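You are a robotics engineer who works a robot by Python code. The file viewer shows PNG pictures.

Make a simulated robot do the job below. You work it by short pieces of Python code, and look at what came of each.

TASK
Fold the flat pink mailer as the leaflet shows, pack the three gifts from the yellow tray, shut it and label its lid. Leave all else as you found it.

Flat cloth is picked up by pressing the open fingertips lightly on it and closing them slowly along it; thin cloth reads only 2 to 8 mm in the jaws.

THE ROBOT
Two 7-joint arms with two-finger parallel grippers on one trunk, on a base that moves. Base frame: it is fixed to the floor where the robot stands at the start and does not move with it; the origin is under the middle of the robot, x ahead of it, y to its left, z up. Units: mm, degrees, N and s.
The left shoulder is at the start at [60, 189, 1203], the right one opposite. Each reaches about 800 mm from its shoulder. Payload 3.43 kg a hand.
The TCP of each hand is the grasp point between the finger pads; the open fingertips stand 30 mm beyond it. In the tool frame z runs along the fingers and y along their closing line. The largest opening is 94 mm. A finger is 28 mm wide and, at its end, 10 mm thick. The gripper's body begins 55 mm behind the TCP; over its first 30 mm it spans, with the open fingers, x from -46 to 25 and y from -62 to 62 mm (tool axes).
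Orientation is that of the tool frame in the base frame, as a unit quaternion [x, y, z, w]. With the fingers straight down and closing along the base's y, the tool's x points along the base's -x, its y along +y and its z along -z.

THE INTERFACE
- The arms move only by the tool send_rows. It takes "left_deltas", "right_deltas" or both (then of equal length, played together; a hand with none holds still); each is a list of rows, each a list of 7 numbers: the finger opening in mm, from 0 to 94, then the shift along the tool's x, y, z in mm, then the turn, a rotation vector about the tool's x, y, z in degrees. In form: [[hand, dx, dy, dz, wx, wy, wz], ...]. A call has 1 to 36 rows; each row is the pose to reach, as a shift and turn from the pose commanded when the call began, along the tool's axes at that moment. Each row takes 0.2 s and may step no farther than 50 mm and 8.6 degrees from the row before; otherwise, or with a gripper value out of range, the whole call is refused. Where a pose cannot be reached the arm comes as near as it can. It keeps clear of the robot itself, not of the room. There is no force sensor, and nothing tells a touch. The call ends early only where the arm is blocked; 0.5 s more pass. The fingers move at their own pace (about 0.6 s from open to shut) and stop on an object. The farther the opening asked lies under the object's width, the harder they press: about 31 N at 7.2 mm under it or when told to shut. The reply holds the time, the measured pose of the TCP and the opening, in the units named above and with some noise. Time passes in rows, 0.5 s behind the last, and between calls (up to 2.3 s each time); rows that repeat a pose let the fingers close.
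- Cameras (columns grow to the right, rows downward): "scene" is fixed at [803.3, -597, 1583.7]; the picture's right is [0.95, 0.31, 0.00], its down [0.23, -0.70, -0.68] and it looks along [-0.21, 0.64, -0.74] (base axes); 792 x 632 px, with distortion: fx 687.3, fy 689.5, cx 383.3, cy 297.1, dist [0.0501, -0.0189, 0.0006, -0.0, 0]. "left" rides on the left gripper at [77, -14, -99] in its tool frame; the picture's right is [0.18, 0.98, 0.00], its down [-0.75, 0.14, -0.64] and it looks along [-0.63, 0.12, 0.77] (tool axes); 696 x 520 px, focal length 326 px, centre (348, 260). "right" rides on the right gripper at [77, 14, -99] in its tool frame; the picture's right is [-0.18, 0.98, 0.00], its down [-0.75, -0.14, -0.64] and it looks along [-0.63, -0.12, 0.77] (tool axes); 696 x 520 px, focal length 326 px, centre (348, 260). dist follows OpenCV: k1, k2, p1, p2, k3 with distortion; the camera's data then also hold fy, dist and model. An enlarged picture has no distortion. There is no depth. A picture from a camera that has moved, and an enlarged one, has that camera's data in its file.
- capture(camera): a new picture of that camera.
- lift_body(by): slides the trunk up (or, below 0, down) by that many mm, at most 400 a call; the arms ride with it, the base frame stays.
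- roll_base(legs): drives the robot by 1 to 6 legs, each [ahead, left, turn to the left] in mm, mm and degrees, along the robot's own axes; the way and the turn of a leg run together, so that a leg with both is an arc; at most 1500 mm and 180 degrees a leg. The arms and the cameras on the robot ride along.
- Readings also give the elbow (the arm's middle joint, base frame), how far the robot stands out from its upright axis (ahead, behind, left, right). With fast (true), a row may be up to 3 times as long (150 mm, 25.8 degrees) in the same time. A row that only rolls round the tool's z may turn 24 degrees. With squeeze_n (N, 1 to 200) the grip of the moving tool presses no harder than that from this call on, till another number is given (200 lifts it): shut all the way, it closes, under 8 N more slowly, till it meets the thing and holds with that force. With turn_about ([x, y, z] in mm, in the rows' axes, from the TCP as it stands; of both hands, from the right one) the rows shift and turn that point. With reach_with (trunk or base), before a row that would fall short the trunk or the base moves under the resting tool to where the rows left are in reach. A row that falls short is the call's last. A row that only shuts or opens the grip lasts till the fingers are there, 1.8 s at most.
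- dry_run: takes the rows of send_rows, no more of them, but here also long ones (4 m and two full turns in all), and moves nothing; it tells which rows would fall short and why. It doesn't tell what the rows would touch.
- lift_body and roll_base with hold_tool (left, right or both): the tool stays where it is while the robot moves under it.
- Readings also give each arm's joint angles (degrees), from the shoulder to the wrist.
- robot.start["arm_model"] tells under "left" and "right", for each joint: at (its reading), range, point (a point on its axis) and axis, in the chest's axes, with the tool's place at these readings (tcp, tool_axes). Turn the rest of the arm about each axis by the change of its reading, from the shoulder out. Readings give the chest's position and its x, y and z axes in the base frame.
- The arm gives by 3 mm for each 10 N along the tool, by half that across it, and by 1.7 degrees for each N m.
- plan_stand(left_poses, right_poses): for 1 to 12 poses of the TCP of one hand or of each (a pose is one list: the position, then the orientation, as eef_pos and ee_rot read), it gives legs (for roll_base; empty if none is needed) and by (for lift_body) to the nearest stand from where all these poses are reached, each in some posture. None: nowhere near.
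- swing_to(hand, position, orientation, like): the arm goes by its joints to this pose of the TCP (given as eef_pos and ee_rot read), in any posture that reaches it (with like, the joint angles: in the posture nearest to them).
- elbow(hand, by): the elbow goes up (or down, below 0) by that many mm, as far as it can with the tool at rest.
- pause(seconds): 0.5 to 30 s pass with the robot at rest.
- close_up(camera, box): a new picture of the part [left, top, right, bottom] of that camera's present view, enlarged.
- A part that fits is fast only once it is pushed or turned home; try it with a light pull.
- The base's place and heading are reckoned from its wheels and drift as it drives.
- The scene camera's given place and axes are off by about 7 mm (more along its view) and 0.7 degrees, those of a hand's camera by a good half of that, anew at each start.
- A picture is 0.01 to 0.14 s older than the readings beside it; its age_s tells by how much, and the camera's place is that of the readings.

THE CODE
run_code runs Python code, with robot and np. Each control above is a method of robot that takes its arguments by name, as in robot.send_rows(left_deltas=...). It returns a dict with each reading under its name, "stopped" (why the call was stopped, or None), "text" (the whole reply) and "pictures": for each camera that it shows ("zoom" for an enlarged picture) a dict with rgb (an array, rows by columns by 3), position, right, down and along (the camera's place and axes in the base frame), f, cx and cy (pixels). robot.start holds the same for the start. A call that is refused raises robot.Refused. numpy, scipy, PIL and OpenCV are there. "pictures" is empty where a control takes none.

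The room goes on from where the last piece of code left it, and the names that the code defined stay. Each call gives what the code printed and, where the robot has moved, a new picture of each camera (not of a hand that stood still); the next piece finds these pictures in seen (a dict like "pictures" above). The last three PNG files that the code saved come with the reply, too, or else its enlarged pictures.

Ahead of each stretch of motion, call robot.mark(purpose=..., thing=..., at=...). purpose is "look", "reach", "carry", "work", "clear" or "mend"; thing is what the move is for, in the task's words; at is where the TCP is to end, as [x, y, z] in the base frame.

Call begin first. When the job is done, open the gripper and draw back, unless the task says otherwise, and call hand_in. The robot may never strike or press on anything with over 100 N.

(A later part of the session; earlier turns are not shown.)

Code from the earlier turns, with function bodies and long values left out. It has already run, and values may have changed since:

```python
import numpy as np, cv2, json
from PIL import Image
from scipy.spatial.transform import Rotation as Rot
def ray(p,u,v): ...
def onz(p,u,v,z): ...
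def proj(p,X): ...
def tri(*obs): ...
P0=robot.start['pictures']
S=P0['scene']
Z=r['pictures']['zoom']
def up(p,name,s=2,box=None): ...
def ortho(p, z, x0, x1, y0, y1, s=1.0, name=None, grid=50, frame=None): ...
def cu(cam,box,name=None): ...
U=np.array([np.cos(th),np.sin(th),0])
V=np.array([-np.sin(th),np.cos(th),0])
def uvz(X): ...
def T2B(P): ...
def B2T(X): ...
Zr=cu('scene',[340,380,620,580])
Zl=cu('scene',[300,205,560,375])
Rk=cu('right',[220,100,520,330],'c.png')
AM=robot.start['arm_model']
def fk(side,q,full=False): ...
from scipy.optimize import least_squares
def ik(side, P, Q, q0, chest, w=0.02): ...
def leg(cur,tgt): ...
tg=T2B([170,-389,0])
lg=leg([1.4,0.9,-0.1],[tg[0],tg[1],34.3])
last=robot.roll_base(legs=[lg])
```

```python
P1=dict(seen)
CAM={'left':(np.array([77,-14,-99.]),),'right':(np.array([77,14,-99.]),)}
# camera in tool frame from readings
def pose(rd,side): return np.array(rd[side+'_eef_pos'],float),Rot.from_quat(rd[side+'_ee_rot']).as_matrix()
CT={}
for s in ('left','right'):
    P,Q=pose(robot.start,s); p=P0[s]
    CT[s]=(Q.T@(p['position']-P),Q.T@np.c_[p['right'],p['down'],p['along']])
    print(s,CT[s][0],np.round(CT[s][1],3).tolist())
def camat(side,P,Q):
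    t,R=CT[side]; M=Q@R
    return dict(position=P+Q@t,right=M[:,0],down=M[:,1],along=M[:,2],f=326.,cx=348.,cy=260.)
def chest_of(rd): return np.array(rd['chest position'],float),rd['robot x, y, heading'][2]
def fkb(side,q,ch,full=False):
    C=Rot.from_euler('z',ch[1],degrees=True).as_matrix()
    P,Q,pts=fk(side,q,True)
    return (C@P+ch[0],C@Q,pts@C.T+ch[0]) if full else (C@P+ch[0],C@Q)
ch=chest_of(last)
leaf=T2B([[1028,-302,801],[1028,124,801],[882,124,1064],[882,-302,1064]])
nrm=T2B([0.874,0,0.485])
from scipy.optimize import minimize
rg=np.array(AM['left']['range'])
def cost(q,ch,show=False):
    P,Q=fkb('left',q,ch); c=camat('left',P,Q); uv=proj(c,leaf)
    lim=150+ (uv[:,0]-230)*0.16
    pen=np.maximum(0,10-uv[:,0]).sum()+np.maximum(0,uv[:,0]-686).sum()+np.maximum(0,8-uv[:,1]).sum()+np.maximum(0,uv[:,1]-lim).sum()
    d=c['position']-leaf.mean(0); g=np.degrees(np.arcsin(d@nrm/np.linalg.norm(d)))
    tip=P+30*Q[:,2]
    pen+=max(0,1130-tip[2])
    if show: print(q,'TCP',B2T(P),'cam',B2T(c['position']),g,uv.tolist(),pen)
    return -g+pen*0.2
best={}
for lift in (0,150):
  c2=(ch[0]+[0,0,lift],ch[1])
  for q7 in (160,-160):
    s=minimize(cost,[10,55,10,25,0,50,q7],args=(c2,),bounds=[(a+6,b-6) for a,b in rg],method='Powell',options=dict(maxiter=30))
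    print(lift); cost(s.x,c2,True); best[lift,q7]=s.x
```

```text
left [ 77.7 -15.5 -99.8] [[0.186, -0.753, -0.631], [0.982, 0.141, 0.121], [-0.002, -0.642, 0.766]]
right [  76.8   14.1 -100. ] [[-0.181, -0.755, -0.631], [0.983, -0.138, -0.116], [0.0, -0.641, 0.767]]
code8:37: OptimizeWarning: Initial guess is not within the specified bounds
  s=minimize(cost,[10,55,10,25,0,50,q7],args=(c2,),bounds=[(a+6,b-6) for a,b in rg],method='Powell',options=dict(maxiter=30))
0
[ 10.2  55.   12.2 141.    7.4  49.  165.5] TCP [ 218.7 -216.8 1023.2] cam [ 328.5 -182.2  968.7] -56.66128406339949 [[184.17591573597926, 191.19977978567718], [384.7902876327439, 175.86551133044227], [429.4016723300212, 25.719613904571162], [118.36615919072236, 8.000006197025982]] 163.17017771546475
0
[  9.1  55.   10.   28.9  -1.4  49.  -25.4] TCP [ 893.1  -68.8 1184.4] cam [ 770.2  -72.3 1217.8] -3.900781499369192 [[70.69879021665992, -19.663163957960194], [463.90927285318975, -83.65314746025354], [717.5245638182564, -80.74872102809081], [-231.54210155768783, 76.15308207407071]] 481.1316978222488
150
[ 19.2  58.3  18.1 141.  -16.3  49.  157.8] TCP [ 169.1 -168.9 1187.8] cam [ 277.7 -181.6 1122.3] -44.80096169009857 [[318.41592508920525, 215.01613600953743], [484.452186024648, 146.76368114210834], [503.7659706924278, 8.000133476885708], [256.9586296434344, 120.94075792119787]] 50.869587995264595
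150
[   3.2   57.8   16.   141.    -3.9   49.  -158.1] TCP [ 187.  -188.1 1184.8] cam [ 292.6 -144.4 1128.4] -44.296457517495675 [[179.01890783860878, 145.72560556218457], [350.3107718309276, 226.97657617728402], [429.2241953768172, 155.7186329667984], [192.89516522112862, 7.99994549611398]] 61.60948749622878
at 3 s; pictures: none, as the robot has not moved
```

```python
def cons(q,ch):
    P,Q=fkb('left',q,ch); c=camat('left',P,Q); uv=proj(c,leaf)
    lim=160+ (uv[:,0]-230)*0.16
    tip=P+30*Q[:,2]
    return np.r_[uv[:,0]-6,690-uv[:,0],uv[:,1]-6,lim-uv[:,1],tip[2]-1130]/50
def graz(q,ch):
    P,Q=fkb('left',q,ch); c=camat('left',P,Q); d=c['position']-leaf.mean(0); return -np.degrees(np.arcsin(d@nrm/np.linalg.norm(d)))
for lift in (0,100,200):
  c2=(ch[0]+[0,0,lift],ch[1])
  for k,q0 in enumerate(([10,50,20,40,0,49,160],[10,50,20,40,0,49,-160],[10,60,0,15,155,-90,0],[10,60,0,15,-155,-90,0])):
    s=minimize(graz,q0,args=(c2,),bounds=[(a+5,b-5) for a,b in rg],method='SLSQP',constraints=dict(type='ineq',fun=cons,args=(c2,)),options=dict(maxiter=200))
    P,Q=fkb('left',s.x,c2); print(lift,k,s.x,round(-s.fun,1),round(cons(s.x,c2).min(),2),B2T(P),B2T(camat('left',P,Q)['position'])); best[lift,k]=s.x
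```

```text
0 0 [  9.5  60.  -12.3  55.1   0.5  50.  167. ] 16.5 0.0 [ 853.   -76.9 1156.7] [ 877.4  -73.5 1281.7]
0 1 [  -4.8   57.3  -12.3   61.7  -32.    50.  -167. ] 15.8 -0.0 [ 852.1 -151.3 1168.5] [ 875.9 -190.3 1287.5]
0 2 [ -1.9  73.5 -12.3  20.  159.  -77.1  -5.6] 20.6 -0.0 [ 865.2 -130.7 1194.9] [ 901.5 -165.  1312.1]
0 3 [  16.4   67.2  -12.3   21.3 -159.   -79.6  -15.1] 17.1 -0.0 [ 843.8  -73.  1253.3] [ 863.9  -29.4 1371.4]
100 0 [ 10.1  69.1 -12.3  49.1  -2.2  50.  167. ] 19.6 0.0 [ 860.1  -60.4 1191.5] [ 892.2  -61.3 1314.8]
100 1 [  -4.1   65.   -12.3   57.6  -34.2   50.  -167. ] 19.2 -0.0 [ 859.9 -139.2 1212.1] [ 890.8 -182.9 1327.8]
100 2 [  0.1  79.2 -12.3  19.7 159.  -72.8  -6.2] 23.1 -0.0 [ 873.6 -109.6 1236.6] [ 913.3 -144.6 1352.5]
100 3 [  14.8   71.8  -12.3   21.7 -159.   -77.7  -14.1] 20.3 -0.0 [ 854.3  -87.8 1303.1] [ 881.   -41.2 1418.7]
200 0 [  8.9  73.3 -12.3  46.  -10.5  50.  167. ] 22.1 -0.0 [ 863.1  -51.6 1265.4] [ 899.8  -71.  1385.9]
200 1 [  -3.4   72.4  -12.3   52.1  -36.5   50.  -167. ] 21.9 -0.0 [ 868.1 -126.4 1265.2] [ 902.5 -174.5 1378. ]
200 2 [  0.5  82.9 -12.3  19.6 155.1 -69.   -5.4] 24.7 -0.0 [ 880.4  -95.1 1304.7] [ 919.6 -137.8 1418.2]
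200 3 [  12.9   75.9  -12.3   22.1 -159.   -74.8  -13.1] 22.6 -0.0 [ 864.3 -105.8 1357.6] [ 895.   -57.2 1471.3]
at 3 s; pictures: none, as the robot has not moved
```

```python
from scipy.spatial.transform import Slerp
rs=[robot.capture(camera='left') for _ in range(6)]
print(rs[0].keys())
for x in rs: print(x.get('left_eef_pos'),x.get('left_ee_rot'),x['pictures']['left']['position'],np.round(x['pictures']['left']['along'],4).tolist())
CMD={}
def sync(rd,sides=('left','right')):
    for s in sides:
        P,Q=pose(rd,s); CMD[s]=[P,Q,CMD[s][2] if s in CMD else 94.]
sync(last)
def rows_of(side,poses):
    P0_,Q0_,_=CMD[side]; out=[]
    for P,Q,g in poses:
        out.append([float(g)]+[float(x) for x in Q0_.T@(P-P0_)]+[float(x) for x in np.degrees(Rot.from_matrix(Q0_.T@Q).as_rotvec())])
    return out
def jpath(side,qs,ch,g=None,step=45,ang=8):
    out=[];P_,Q_,g0=CMD[side]; g=g0 if g is None else g
    Pa,Qa=fkb(side,qs[0],ch); dP=P_-Pa; dQ=Q_@Qa.T
    dense=[]
    for a,b in zip(qs[:-1],qs[1:]):
        for t in np.linspace(0,1,200)[1:]:
            P,Q=fkb(side,np.array(a)*(1-t)+np.array(b)*t,ch); dense.append((P+dP,dQ@Q,g))
    return thin((P_,Q_,g0),dense,step,ang)
def thin(start,dense,step=45,ang=8):
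    pts=[start]+list(dense)
    c=np.r_[0,np.cumsum([max(np.linalg.norm(b[0]-a[0])/step,np.degrees(Rot.from_matrix(a[1].T@b[1]).magnitude())/ang,1e-6) for a,b in zip(pts[:-1],pts[1:])])]
    n=max(1,int(np.ceil(c[-1]-1e-3))); out=[]
    for t in np.linspace(0,c[-1],n+1)[1:]:
        i=min(np.searchsorted(c,t-1e-9),len(pts)-1); i=max(i,1); f=(t-c[i-1])/(c[i]-c[i-1]); a,b=pts[i-1],pts[i]
        out.append((a[0]+(b[0]-a[0])*f,a[1]@Rot.from_rotvec(f*Rot.from_matrix(a[1].T@b[1]).as_rotvec()).as_matrix(),a[2]+(b[2]-a[2])*f))
    return out
q0=np.array(last['left_joint angles']); qg=np.array([9.5,59,-10,54,0.5,50,164])
pl=jpath('left',[q0,qg],ch)
for P,Q,g in pl[::2]+[pl[-1]]: print(B2T(P+30*Q[:,2]))
print(len(pl)); print(robot.dry_run(left_deltas=rows_of('left',pl))['text'])
```

```text
dict_keys(['stopped', 'text', 'taken', 'pictures'])
None None [ 610.7  172.1 1056.1] [0.4473, 0.4598, -0.7672]
None None [ 610.7  172.1 1056.1] [0.4473, 0.4598, -0.7672]
None None [ 610.7  172.1 1056.1] [0.4473, 0.4598, -0.7672]
None None [ 610.7  172.1 1056.1] [0.4473, 0.4598, -0.7672]
None None [ 610.7  172.1 1056.1] [0.4473, 0.4598, -0.7672]
None None [ 610.7  172.1 1056.1] [0.4473, 0.4598, -0.7672]
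[ 691.6 -179.1  932.5]
[ 714.6 -171.3  946.3]
[ 736.5 -162.8  961.3]
[ 757.2 -153.8  977.3]
[ 776.7 -144.3  994.4]
[ 794.8 -134.3 1012.4]
[ 811.6 -123.9 1031.4]
[ 826.8 -113.2 1051.1]
[ 840.6 -102.2 1071.6]
[ 852.8  -91.  1092.8]
[ 863.5  -79.7 1114.6]
[ 868.2  -74.  1125.7]
22
every row is in reach
at 3 s; pictures: scene
```

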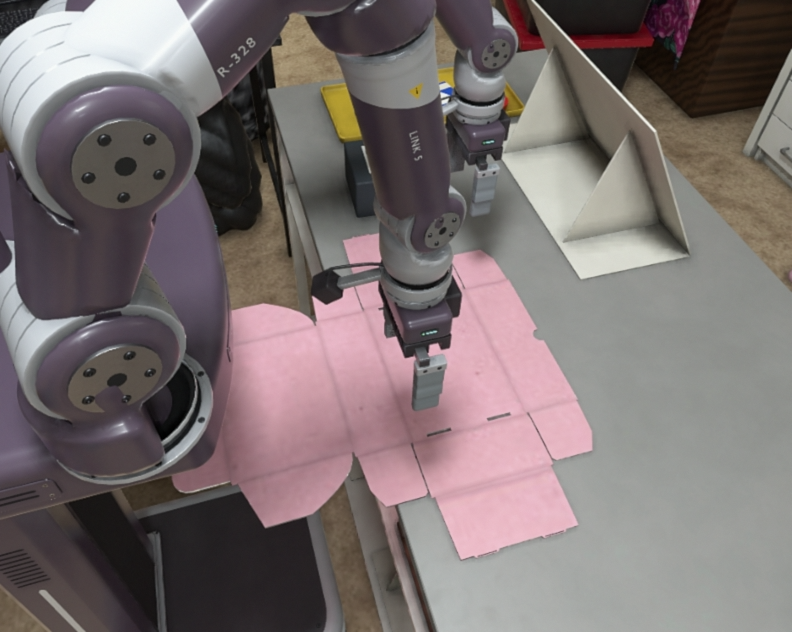

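```python
def play(left=None,right=None,show=True,**kw):
    global last
    n=max(len(left or []),len(right or []))
    seq={s:(list(p)+[p[-1]]*(n-len(p))) for s,p in (('left',left),('right',right)) if p}
    for i in range(0,n,36):
        args={s+'_deltas':rows_of(s,p[i:i+36]) for s,p in seq.items()}
        last=robot.send_rows(**args,**kw)
        for s,p in seq.items(): CMD[s]=list(p[i:i+36][-1])
        if last['stopped']:
            print('STOPPED',last['stopped']); print(last['text']); sync(last,tuple(seq)); return False
    if show: rep()
    return True
def rep():
    for s in ('left','right'):
        P,Q=pose(last,s)
        print(s,'tcp',B2T(P),'err',B2T(P-CMD[s][0]),'roterr',B2T(np.degrees(Rot.from_matrix(Q@CMD[s][1].T).as_rotvec())),'w',last[s+'_width'],'q',last[s+'_joint angles'])
    print('t',last['time'],'chest',B2T(np.array(last['chest position'])))
def mark(purpose,thing,at): robot.mark(purpose=purpose,thing=thing,at=[round(float(x),1) for x in at])
n=len(pl); pl2=[(P+np.array([0,0,70*np.sin(np.pi*(i+1)/n)]),Q,g) for i,(P,Q,g) in enumerate(pl)]
mark('look','leaflet',pl2[-1][0])
play(left=pl2)
```

```text
left tcp [ 852.9  -77.3 1154.2] err [-2.  -0.9  1.7] roterr [ 0.1 -0.2 -0.1] w 93.8 q [9.4, 55.0, -3.1, 51.1, 0.4, 49.9, 164.1]
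right tcp [ 498.8 -488.3  978.8] err [-1.5  1.5  0.7] roterr [0. 0. 0.] w 93.5 q [-16.1, 17.9, 27.6, 121.4, -0.1, 13.0, 16.2]
t 8.5 chest [ 167.2 -387.3 1202.3]
at 9 s; pictures: scene, left
```

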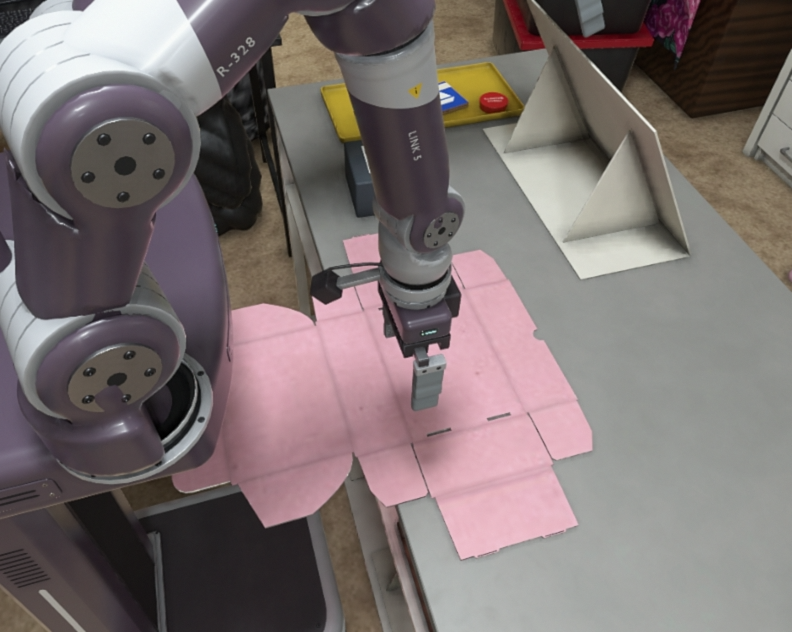

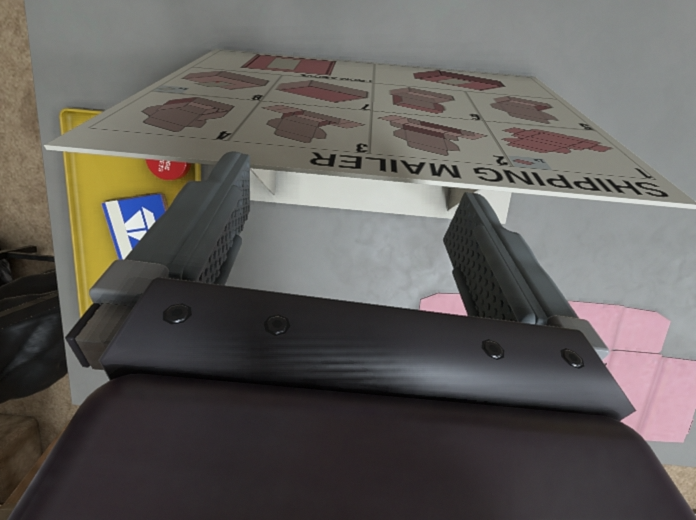

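```python
Lf=seen['left']; P2=dict(seen)
def tiles(cam,box,w=116,h=87,ov=10):
    out=[]
    W,H=(792,632) if cam=='scene' else (696,520)
    for y in range(box[1],box[3]-ov,h-ov):
        for x in range(box[0],box[2]-ov,w-ov):
            x=min(x,W-w);y=min(y,H-h)
            out.append(cu(cam,[x,y,x+w,y+h]))
    return out
def mosaic(ts,base,box,s=6):
    # virtual undistorted camera
    f=base['f']*s; cx=(base['cx']-box[0])*s; cy=(base['cy']-box[1])*s
    W=(box[2]-box[0])*s;H=(box[3]-box[1])*s
    im=np.zeros((H,W,3),np.float32); wt=np.zeros((H,W),np.float32)
    for t in ts:
        k=f/t['f']; M=np.array([[k,0,cx-k*t['cx']],[0,k,cy-k*t['cy']]])
        h,w=t['rgb'].shape[:2]
        m=np.minimum.outer(np.minimum(np.arange(h),np.arange(h)[::-1]),np.minimum(np.arange(w),np.arange(w)[::-1])).astype(np.float32)
        mm=cv2.warpAffine(m,M,(W,H)); im+=cv2.warpAffine(t['rgb'],M,(W,H),flags=cv2.INTER_CUBIC,borderMode=cv2.BORDER_REPLICATE)*mm[...,None]; wt+=mm
    d={k:base[k] for k in ('position','right','down','along')}
    d.update(f=f,cx=cx,cy=cy,rgb=np.clip(im/np.maximum(wt,1e-3)[...,None],0,255).astype(np.uint8)); return d
ts=tiles('left',[36,40,696,215]); print(len(ts))
ML=mosaic(ts,Lf,[36,40,696,215])
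src=np.float32([[(703-36)*6,(207-40)*6],[(44-36)*6,(146-40)*6],[(213-36)*6,(48-40)*6],[(533-36)*6,(75-40)*6]])
Hm=cv2.getPerspectiveTransform(src,np.float32([[0,0],[2550,0],[2550,1800],[0,1800]]))
im=cv2.warpPerspective(ML['rgb'],Hm,(2550,1800),flags=cv2.INTER_CUBIC); im=np.clip(im*1.5,0,255).astype(np.uint8)
LEAF=im
Image.fromarray(im).resize((1530,1080),Image.LANCZOS).save('a.png')
Image.fromarray(im[150:1250,:1300]).save('b.png');Image.fromarray(im[150:1250,1250:]).save('c.png')
```

```text
21
at 9 s; pictures: a.png, b.png, c.png
```

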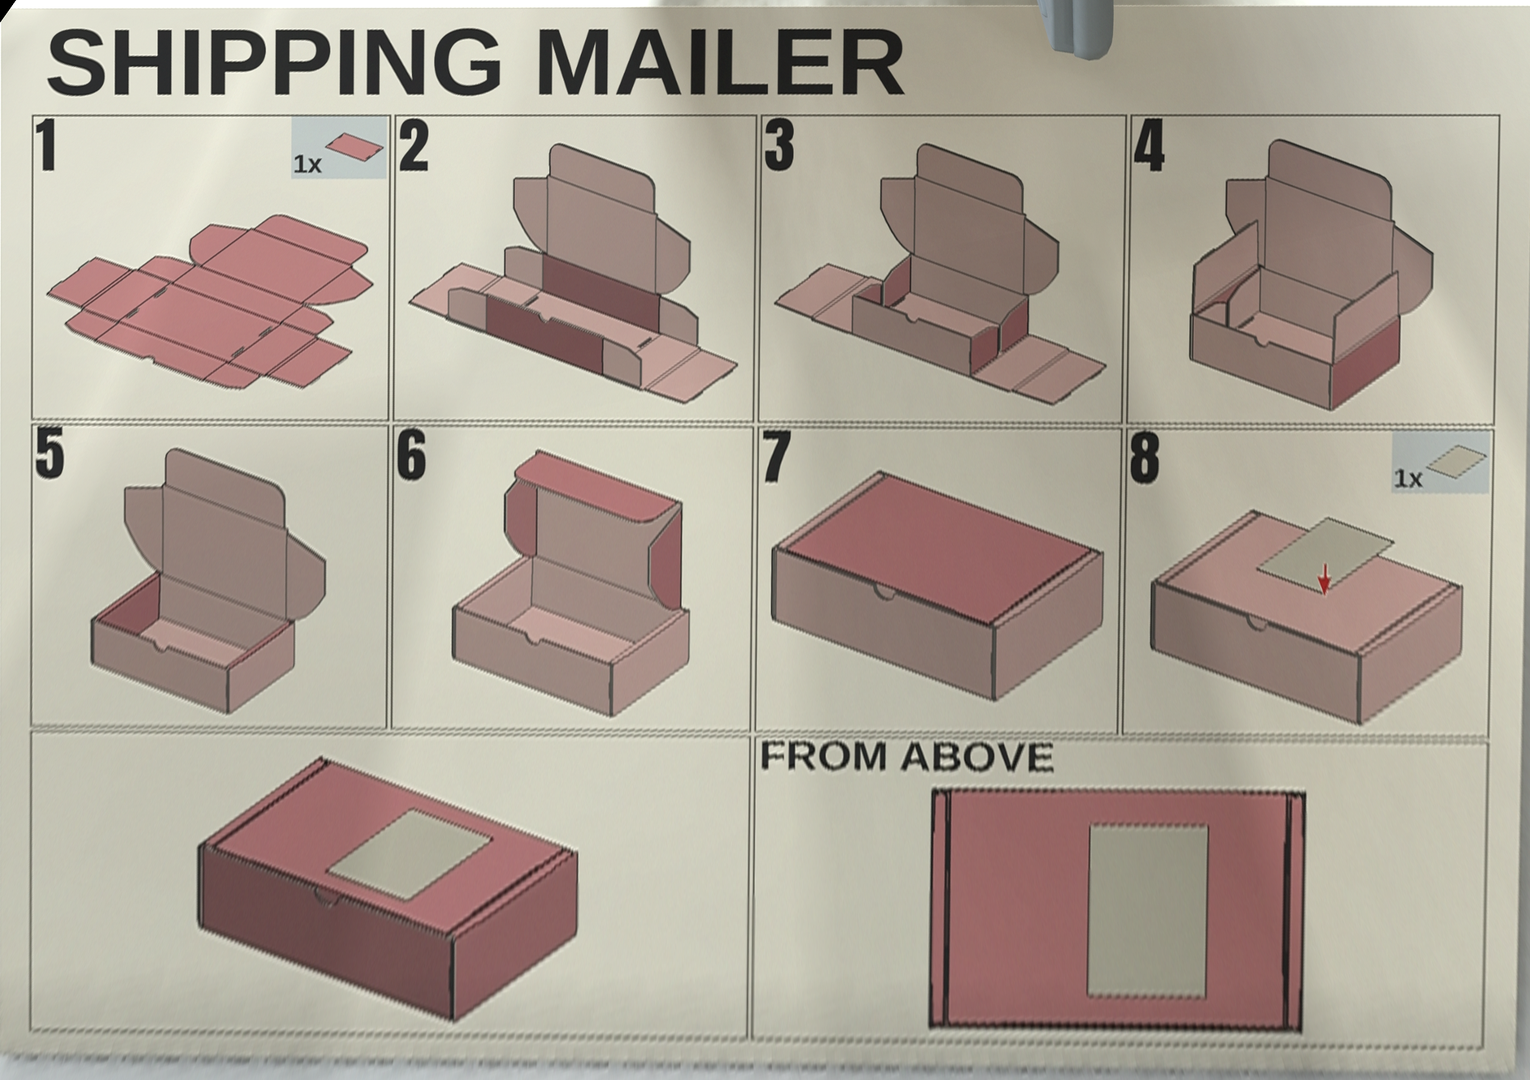

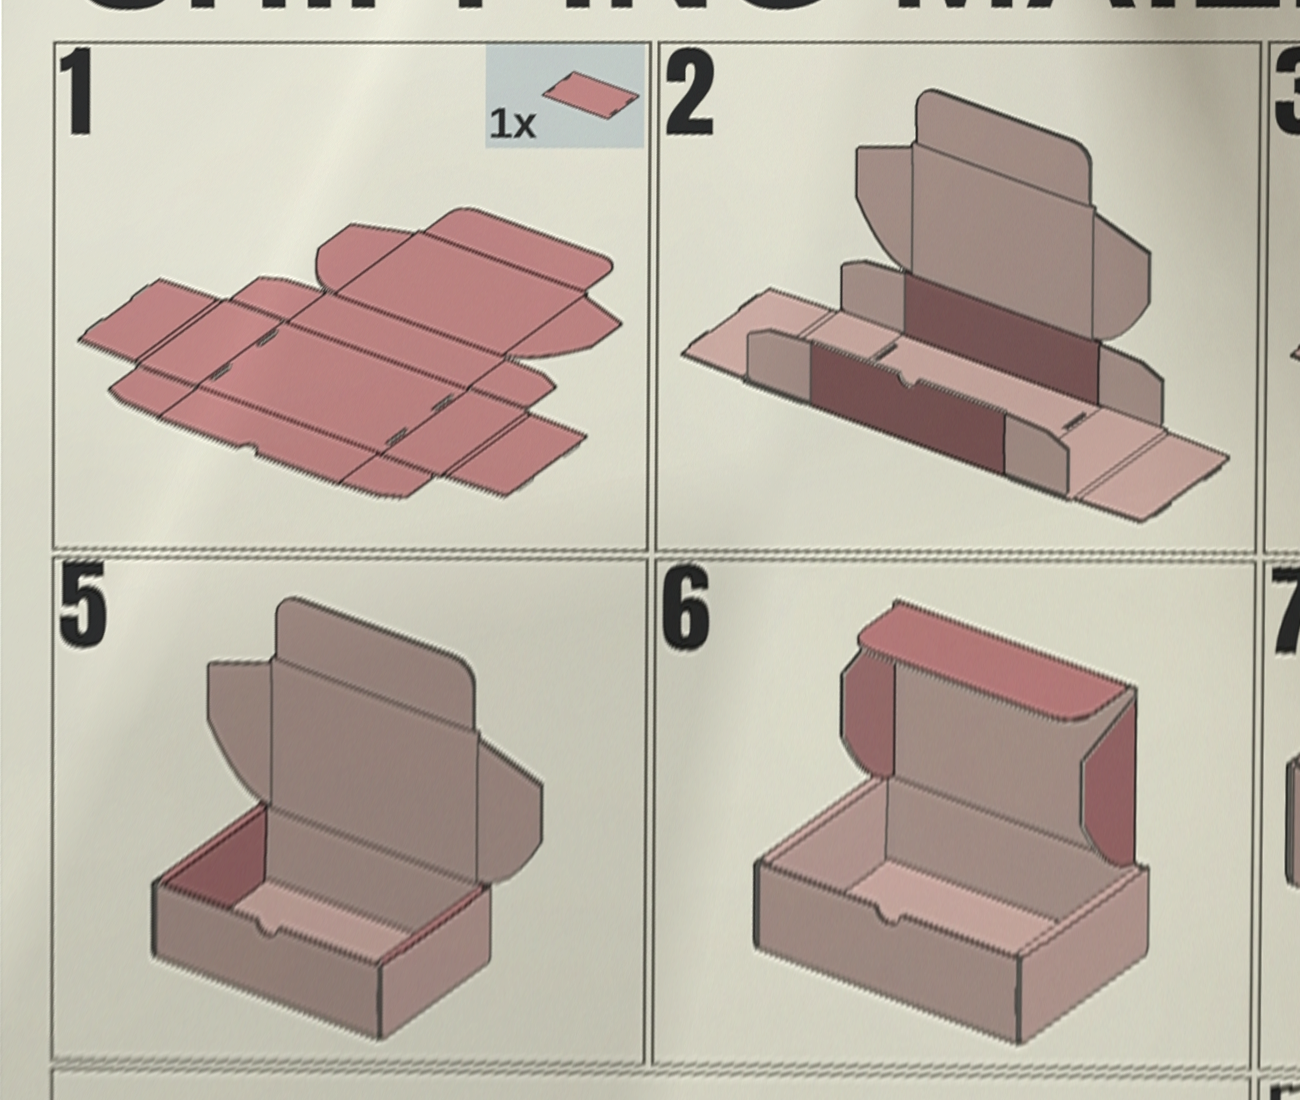

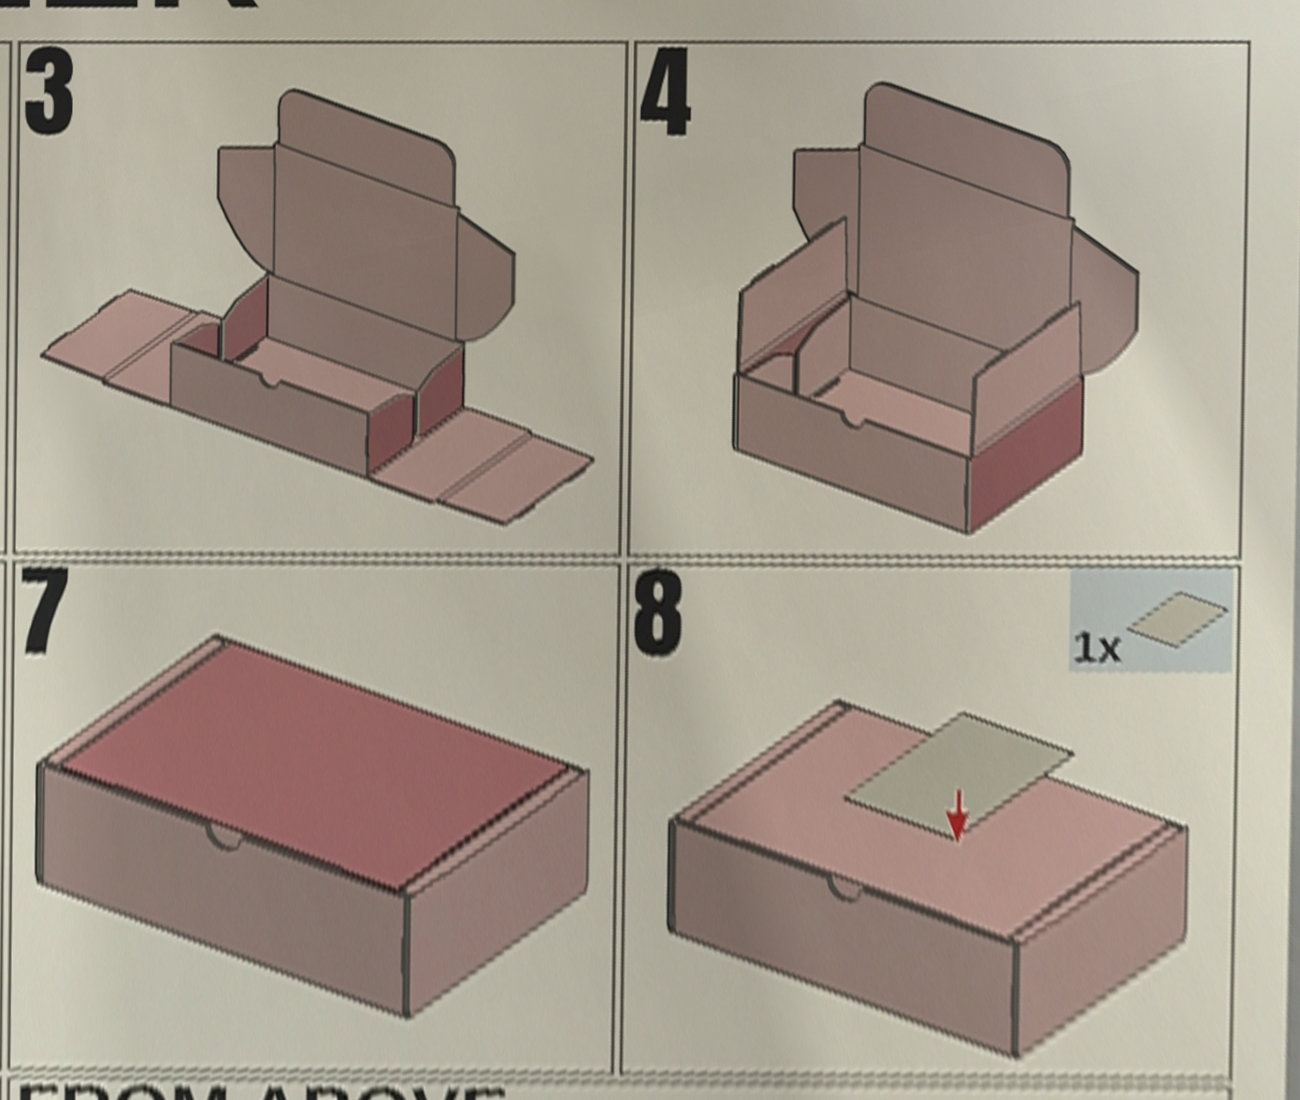

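```python
Image.fromarray(LEAF).save('leaf_keep.jpg')
Rn=robot.capture(camera='right')['pictures']['right']
print(P1['right']['position'],Rn['position'],Rn['along']-P1['right']['along'])
for s,p in (('left',Lf),('right',Rn)):
    P,Q=pose(last,s); print(s,Q.T@(p['position']-P), np.round(Q.T@np.c_[p['right'],p['down'],p['along']],3).tolist())
Fa=cu('right',[170,180,290,300]);Fb=cu('right',[430,140,550,260])
Fc=cu('left',[160,135,280,255]);Fd=cu('left',[420,180,540,300])
def brt(im,k=2.0): return np.clip(255*(im/255.)**(1/k),0,255).astype(np.uint8)
print(Fa['rgb'].shape,Fa['f'],Fa['cx'],Fa['cy'])
Image.fromarray(brt(np.hstack([Fa['rgb'],Fb['rgb']]),1.5)).save('a.png');Image.fromarray(brt(np.hstack([Fc['rgb'],Fd['rgb']]),1.3)).save('b.png')
Fs=cu('scene',[370,300,490,420],'c.png')
```

```text
[ 616.3 -158.6 1078.9] [ 616.2 -158.2 1078.7] [-0. -0. -0.]
left [ 78.7 -14.9 -99.9] [[0.186, -0.754, -0.63], [0.983, 0.142, 0.12], [-0.001, -0.641, 0.767]]
right [ 76.5  14.6 -99.6] [[-0.185, -0.754, -0.631], [0.983, -0.141, -0.12], [0.002, -0.642, 0.767]]
(520, 696, 3) 1412.5 859.3 346.7
at 9 s; pictures: a.png, b.png, c.png
```

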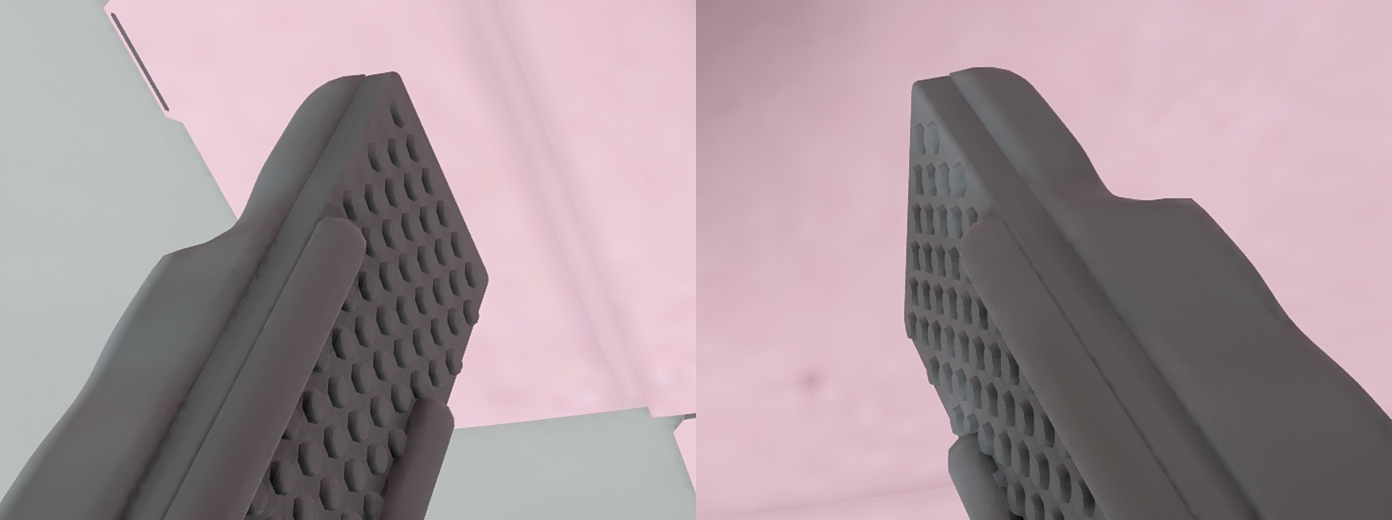

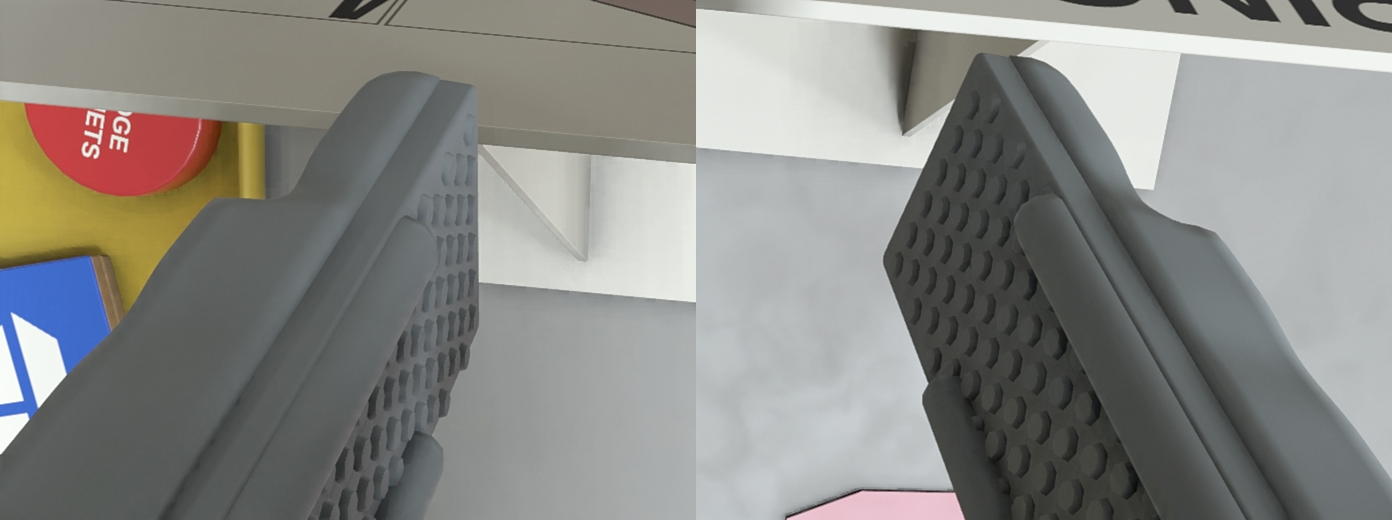

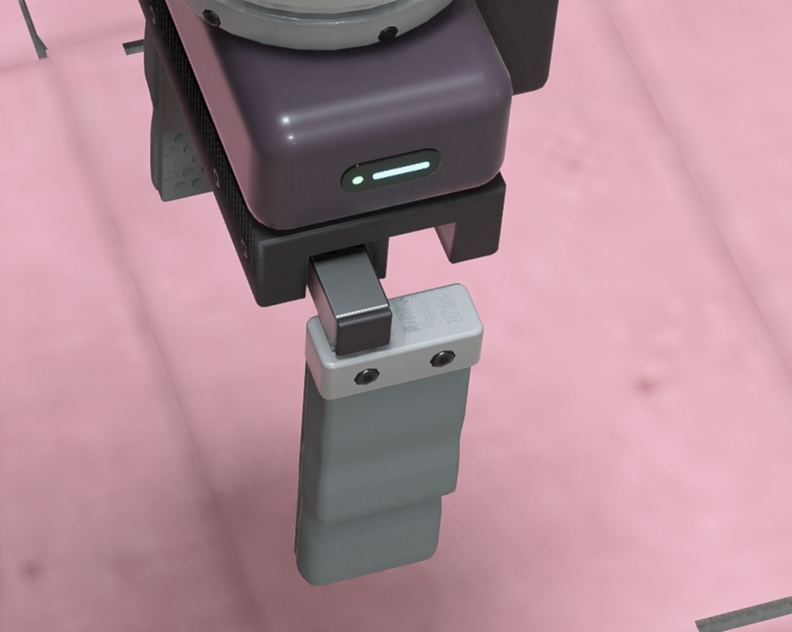

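```python
def orth(M):
    u_,_,vt=np.linalg.svd(M); return u_@vt
NOM={'left':(np.array([77,-14,-99.]),orth(np.array([[0.185,-0.754,-0.630],[0.983,0.142,0.119],[0,-0.641,0.767]]))),
     'right':(np.array([77,14,-99.]),orth(np.array([[-0.185,-0.754,-0.630],[0.983,-0.142,-0.119],[0,-0.641,0.767]])))}
def toolcam(side,z):
    t,R=NOM[side]; return dict(position=t,right=R[:,0],down=R[:,1],along=R[:,2],f=z['f'],cx=z['cx'],cy=z['cy'])
for side,z,uvs in (('right',Fa,[(398,71),(490,280)]),('right',Fb,[(217,81),(208,335)]),('left',Fc,[(477,85),(479,330)]),('left',Fd,[(282,53),(186,262)])):
    for uv in uvs: print(side,onz(toolcam(side,z),*uv,30))
tsr=tiles('right',[150,0,696,330],174,130); MR=mosaic(tsr,Rn,[150,0,696,330],4)
ortho(MR,801.5,400,740,-680,-180,3,'a.png',20,T2B);
```

```text
right [ 15.9 -45.6  30. ]
right [-11.3 -45.7  30. ]
right [15.7 49.  30. ]
right [-13.   48.9  30. ]
left [ 18.5 -43.5  30. ]
left [ -8.6 -43.5  30. ]
left [18.7 49.2 30. ]
left [-8.  49.3 30. ]
at 9 s; pictures: a.png
```

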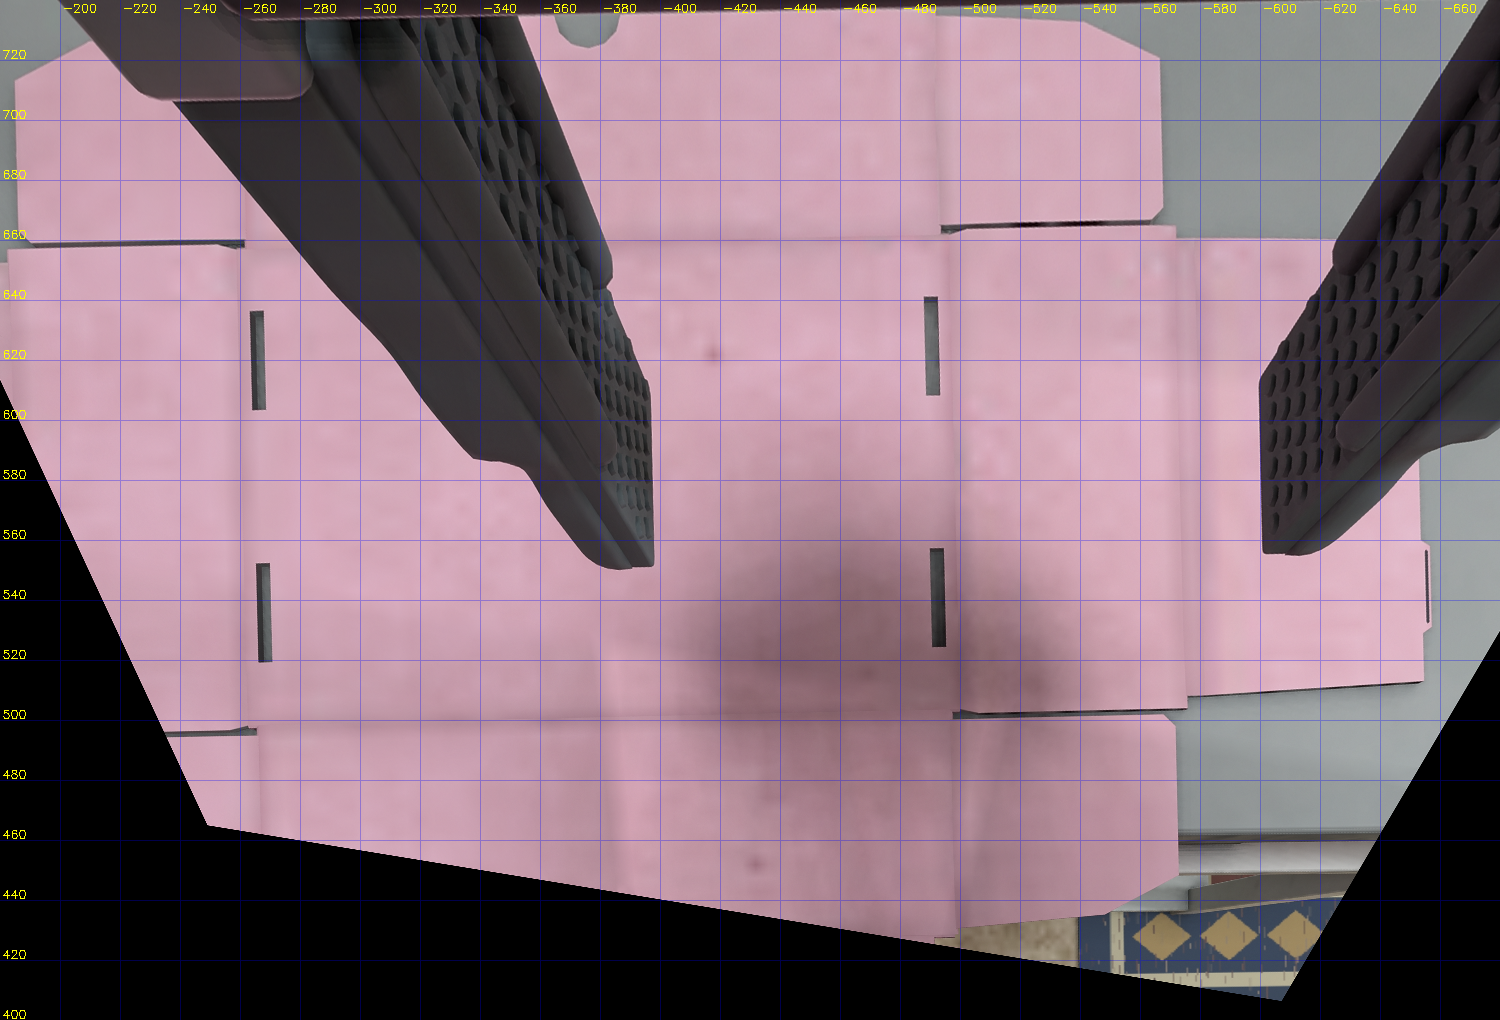

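```python
ortho(P1['left'],801.5,590,760,-420,-80,4,'a.png',20,T2B);
tl2=tiles('left',[410,280,696,460],116,87); ML2=mosaic(tl2,Lf,[410,280,696,460],6)
ortho(ML2,801.5,480,760,-640,-160,3,'b.png',20,T2B);
tl3=tiles('left',[40,90,230,340],116,87); ML3=mosaic(tl3,Lf,[40,90,230,340],6)
ortho(ML3,818,560,960,80,360,3,'c.png',20,T2B);
```

```text
at 9 s; pictures: a.png, b.png, c.png
```

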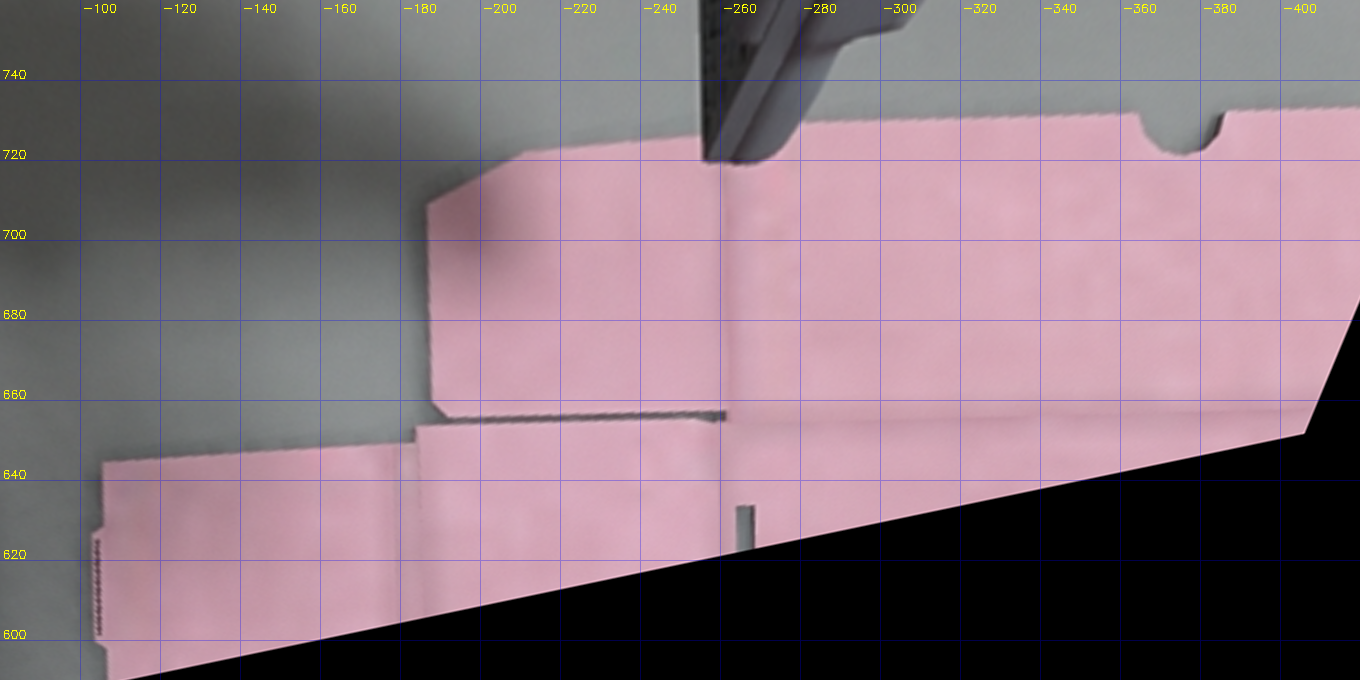

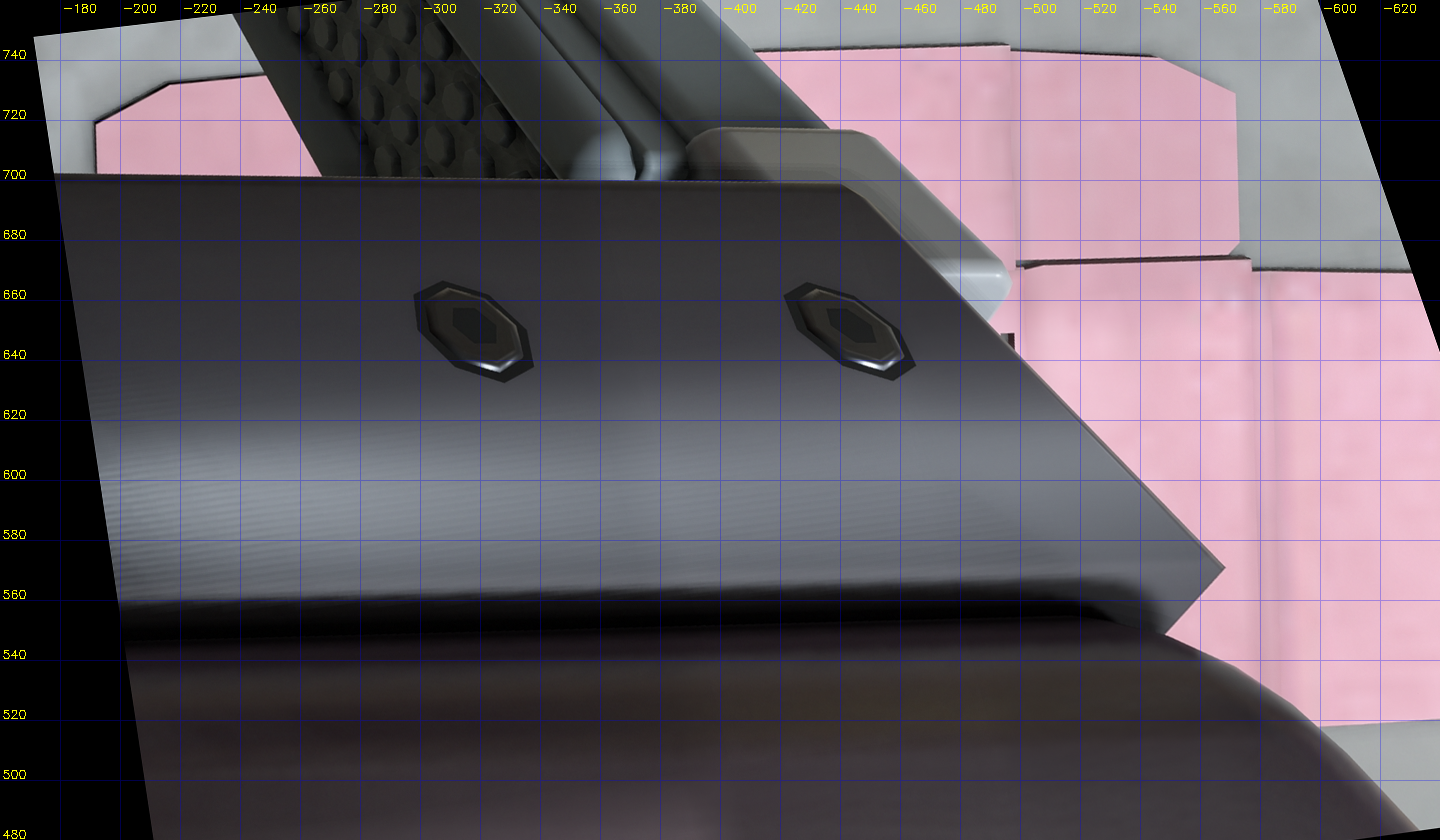

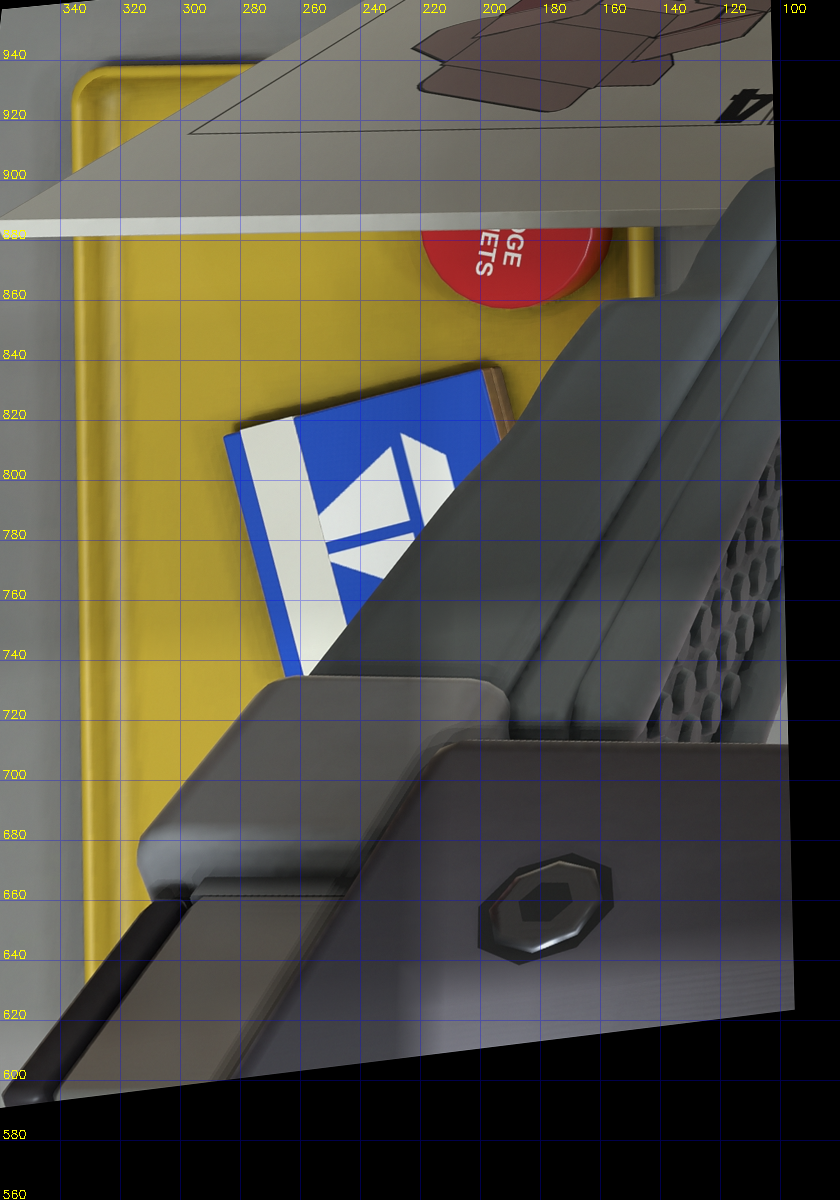

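```python
def obs_ortho(p,x1,y1,s,col,row,z=801.5):
    X=T2B([x1-row/s,y1-col/s,z]); d=X-p['position']; M=orth(np.c_[p['right'],p['down'],p['along']]); d=np.c_[p['right'],p['down'],p['along']].T@d
    return d[:2]/d[2]
OBS=[]
def add(cam,p,fr,pts):
    for (n,sa,sb),(c,r_) in pts.items(): OBS.append((cam,p,(n,sa,sb),obs_ortho(p,*fr,c,r_)))
add('scene',Zr,(740,-380,3.5),{('w',1,-1):(443,39),('p1',1,-1):(616,56),('p2',1,-1):(705,99),('p3',1,-1):(706,277),('p4',1,-1):(694,288),('o',1,-1):(723,296),('o',-1,-1):(730,862),('i',1,-1):(1001,318),('i',-1,-1):(1007,834),('s',1,-1):(431,433.5),('s',-1,-1):(433.5,728.5),('p4',-1,-1):(699,870),('p3',-1,-1):(713,884),('p2',-1,-1):(715,1058),('p1',-1,-1):(626,1103)})
add('scene',Zl,(740,-100,3.5),{('w',1,1):(602,45),('p1',1,1):(424,66),('p2',1,1):(337,110),('p3',1,1):(339,286),('p4',1,1):(353,299),('o',1,1):(326,307),('o',-1,1):(330,875),('i',1,1):(41,334),('i',-1,1):(46,852),('s',1,1):(617.5,440),('s',-1,1):(619.5,736),('p4',-1,1):(357,883),('p3',-1,1):(344,896),('p2',-1,1):(345,1072),('p1',-1,1):(433,1115)})
add('right',Rn,(740,-180,3),{('p1',1,-1):(1084,22),('p2',1,-1):(1160,58),('p3',1,-1):(1163,208),('p4',1,-1):(1153,219),('o',1,-1):(1176,226),('o',-1,-1):(1187,708),('i',-1,-1):(1423,681),('s',1,-1):(932,345.5),('s',-1,-1):(938,597.5),('s',1,1):(258,360),('s',-1,1):(264,612.5),('p4',-1,-1):(1163,714),('p3',-1,-1):(1175,726),('p2',-1,-1):(1178,875),('p1',-1,-1):(1107,914),('p2',1,1):(15,81),('p3',1,1):(19,230),('p4',1,1):(31,241),('o',1,1):(8,250)})
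add('left',P1['left'],(760,-80,4),{('p1',1,1):(524,153),('p2',1,1):(427,205),('p3',1,1):(432,402),('p4',1,1):(448,417),('o',1,1):(416,427),('i',1,1):(103,463),('n',1,1):(1138,114),('n',1,-1):(1226,111)})
add('left',Lf,(760,-160,3),{('p1',1,1):(170,85),('p2',1,1):(96,124),('w',1,-1):(1010,46),('p1',1,-1):(1158,58),('p2',1,-1):(1235,93),('p3',1,-1):(1240,243),('o',1,-1):(1251,259)})
FO=[]
for side,z,sy,uvs in (('right',Fa,-1,[(398,71),(490,280)]),('right',Fb,1,[(217,81),(208,335)]),('left',Fc,-1,[(477,85),(479,330)]),('left',Fd,1,[(282,53),(186,262)])):
    for sx,uv in zip((1,-1),uvs): FO.append((side,sx,sy,np.array([(uv[0]-z['cx'])/z['f'],(uv[1]-z['cy'])/z['f']])))
names=['w','p1','p2','p3','p4','o','i','s','n']
ab0=np.array([[155,116.5],[151,166],[138,191.5],[87,191.5],[83.5,188],[81,197],[74,277],[42,112.6],[155,11]])
def camM(p): return orth(np.c_[p['right'],p['down'],p['along']])
def corr(cam,p,C):
    M=camM(p); c=C[cam]
    return p['position']+M@c[:3], M@Rot.from_rotvec(np.radians(c[3:6])).as_matrix()
def unpack(x): return dict(left=x[:6],right=x[6:12],scene=x[12:18]),x[18:22],x[22:40].reshape(9,2),x[40:]
def res(x):
    C,bp,ab,e=unpack(x); r=[]
    Rb=Rot.from_euler('z',bp[3],degrees=True).as_matrix()
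    for cam,p,(n,sa,sb),o in OBS:
        a,b=ab[names.index(n)]; X=bp[:3]+Rb@np.array([a*sa,b*sb,0])
        t,M=corr(cam,p,C); d=M.T@(X-t); r+=list((d[:2]/d[2]-o)*d[2]/0.5)
    for side,sx,sy,o in FO:
        t,M=NOM[side]; c=C[side]; t=t+M@c[:3]; M=M@Rot.from_rotvec(np.radians(c[3:6])).as_matrix()
        d=M.T@(np.array([sx*e[0],sy*e[1],30])-t); r+=list((d[:2]/d[2]-o)*d[2]/0.25)
    for s in ('left','right'): r+=list(C[s][:3]/3)+list(C[s][3:]/0.3)
    r+=list(C['scene'][:3]/20)+list(C['scene'][3:]/1.0)+[(e[0]-13.6)/0.5,(e[1]-46.9)/0.2]
    return np.array(r)
x0=np.r_[np.zeros(18),T2B([580,-379,801.5]),35.3,ab0.ravel(),13.6,46.9]
sol=least_squares(res,x0); CC,BP,AB,e_=unpack(sol.x)
np.set_printoptions(precision=2)
print(CC,BP,B2T(BP[:3]),dict(zip(names,AB)),e_,np.sqrt(np.mean(sol.fun**2)))
print(np.sqrt(np.diag(np.linalg.inv(sol.jac.T@sol.jac)))[:22])
np.set_printoptions(precision=1)
print(sol.fun)
```

```text
{'left': array([-4.03,  3.66,  1.77,  0.01,  0.06,  0.2 ]), 'right': array([-0.73,  1.11,  2.78, -0.12, -0.14, -0.18]), 'scene': array([ 11.21, -11.74,  17.62,  -0.35,  -0.27,  -0.75])} [696.64   8.94 801.11  35.38] [ 582.54 -382.15  801.11] {'w': array([153.79, 115.49]), 'p1': array([148.36, 164.96]), 'p2': array([135.96, 189.84]), 'p3': array([ 86.22, 189.7 ]), 'p4': array([ 82.5 , 185.87]), 'o': array([ 80.28, 193.89]), 'i': array([ 73.17, 272.86]), 's': array([ 41.86, 111.7 ]), 'n': array([153.82,  10.98])} [13.68 46.82] 0.4951848971650429
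[0.18 0.26 0.64 0.08 0.03 0.07 0.26 0.35 0.66 0.12 0.08 0.06 1.8  1.92 1.34 0.1  0.09 0.08 0.34 0.27 0.8  0.06]
[-0.3 -0.6 -0.1  0.6 -0.2  0.4  1.3  0.1 -0.2 -0.3 -0.2 -0.6 -0.4 -1.4 -0.2  0.3 -0.1 -0.2  0.2  0.5 -0.   0.6  0.   0.   0.5 -0.3 -0.2  0.   0.1  0.6 -0.1
 -0.3  0.6  0.4  0.  -0.   0.1 -0.1  0.  -0.2 -0.3 -0.8 -0.2 -0.6  0.1  0.5 -0.3  0.2 -0.1  0.3 -0.   0.5  0.2  0.1 -0.  -0.1 -0.1 -0.1  0.   0.3 -0.5 -0.4
 -0.1 -0.4 -0.1 -0.   0.7 -0.3 -0.   0.2 -0.2  0.4 -0.4  0.1 -0.1 -0.2  0.   0.1 -0.3  0.4 -0.   0.4 -0.6 -0.4 -0.1  0.3 -0.9  0.2  0.9 -0.2 -0.3  0.4  0.2
 -0.2  0.3 -0.2  0.6  0.7  0.   0.2  0.4  0.2  0.1 -0.3  0.2  0.1  0.   0.2  0.1 -0.1  0.4  0.   0.4 -0.3  0.5  0.3  0.8  0.5  0.4 -0.1  0.6  0.  -0.4 -0.
 -1.1 -0.7 -0.1  0.3 -0.1  0.4  0.8  1.3 -0.3  0.6  0.  -2.8 -0.4 -0.3 -0.6  0.2  0.3 -0.6 -0.5  0.7 -1.3  1.2  0.6  0.   0.2  0.7 -0.2  0.4  0.9 -0.4 -0.5
 -0.6  0.6 -0.6  0.9 -0.4 -0.3 -0.8  0.2 -0.4]
at 9 s; pictures: none, as the robot has not moved
```

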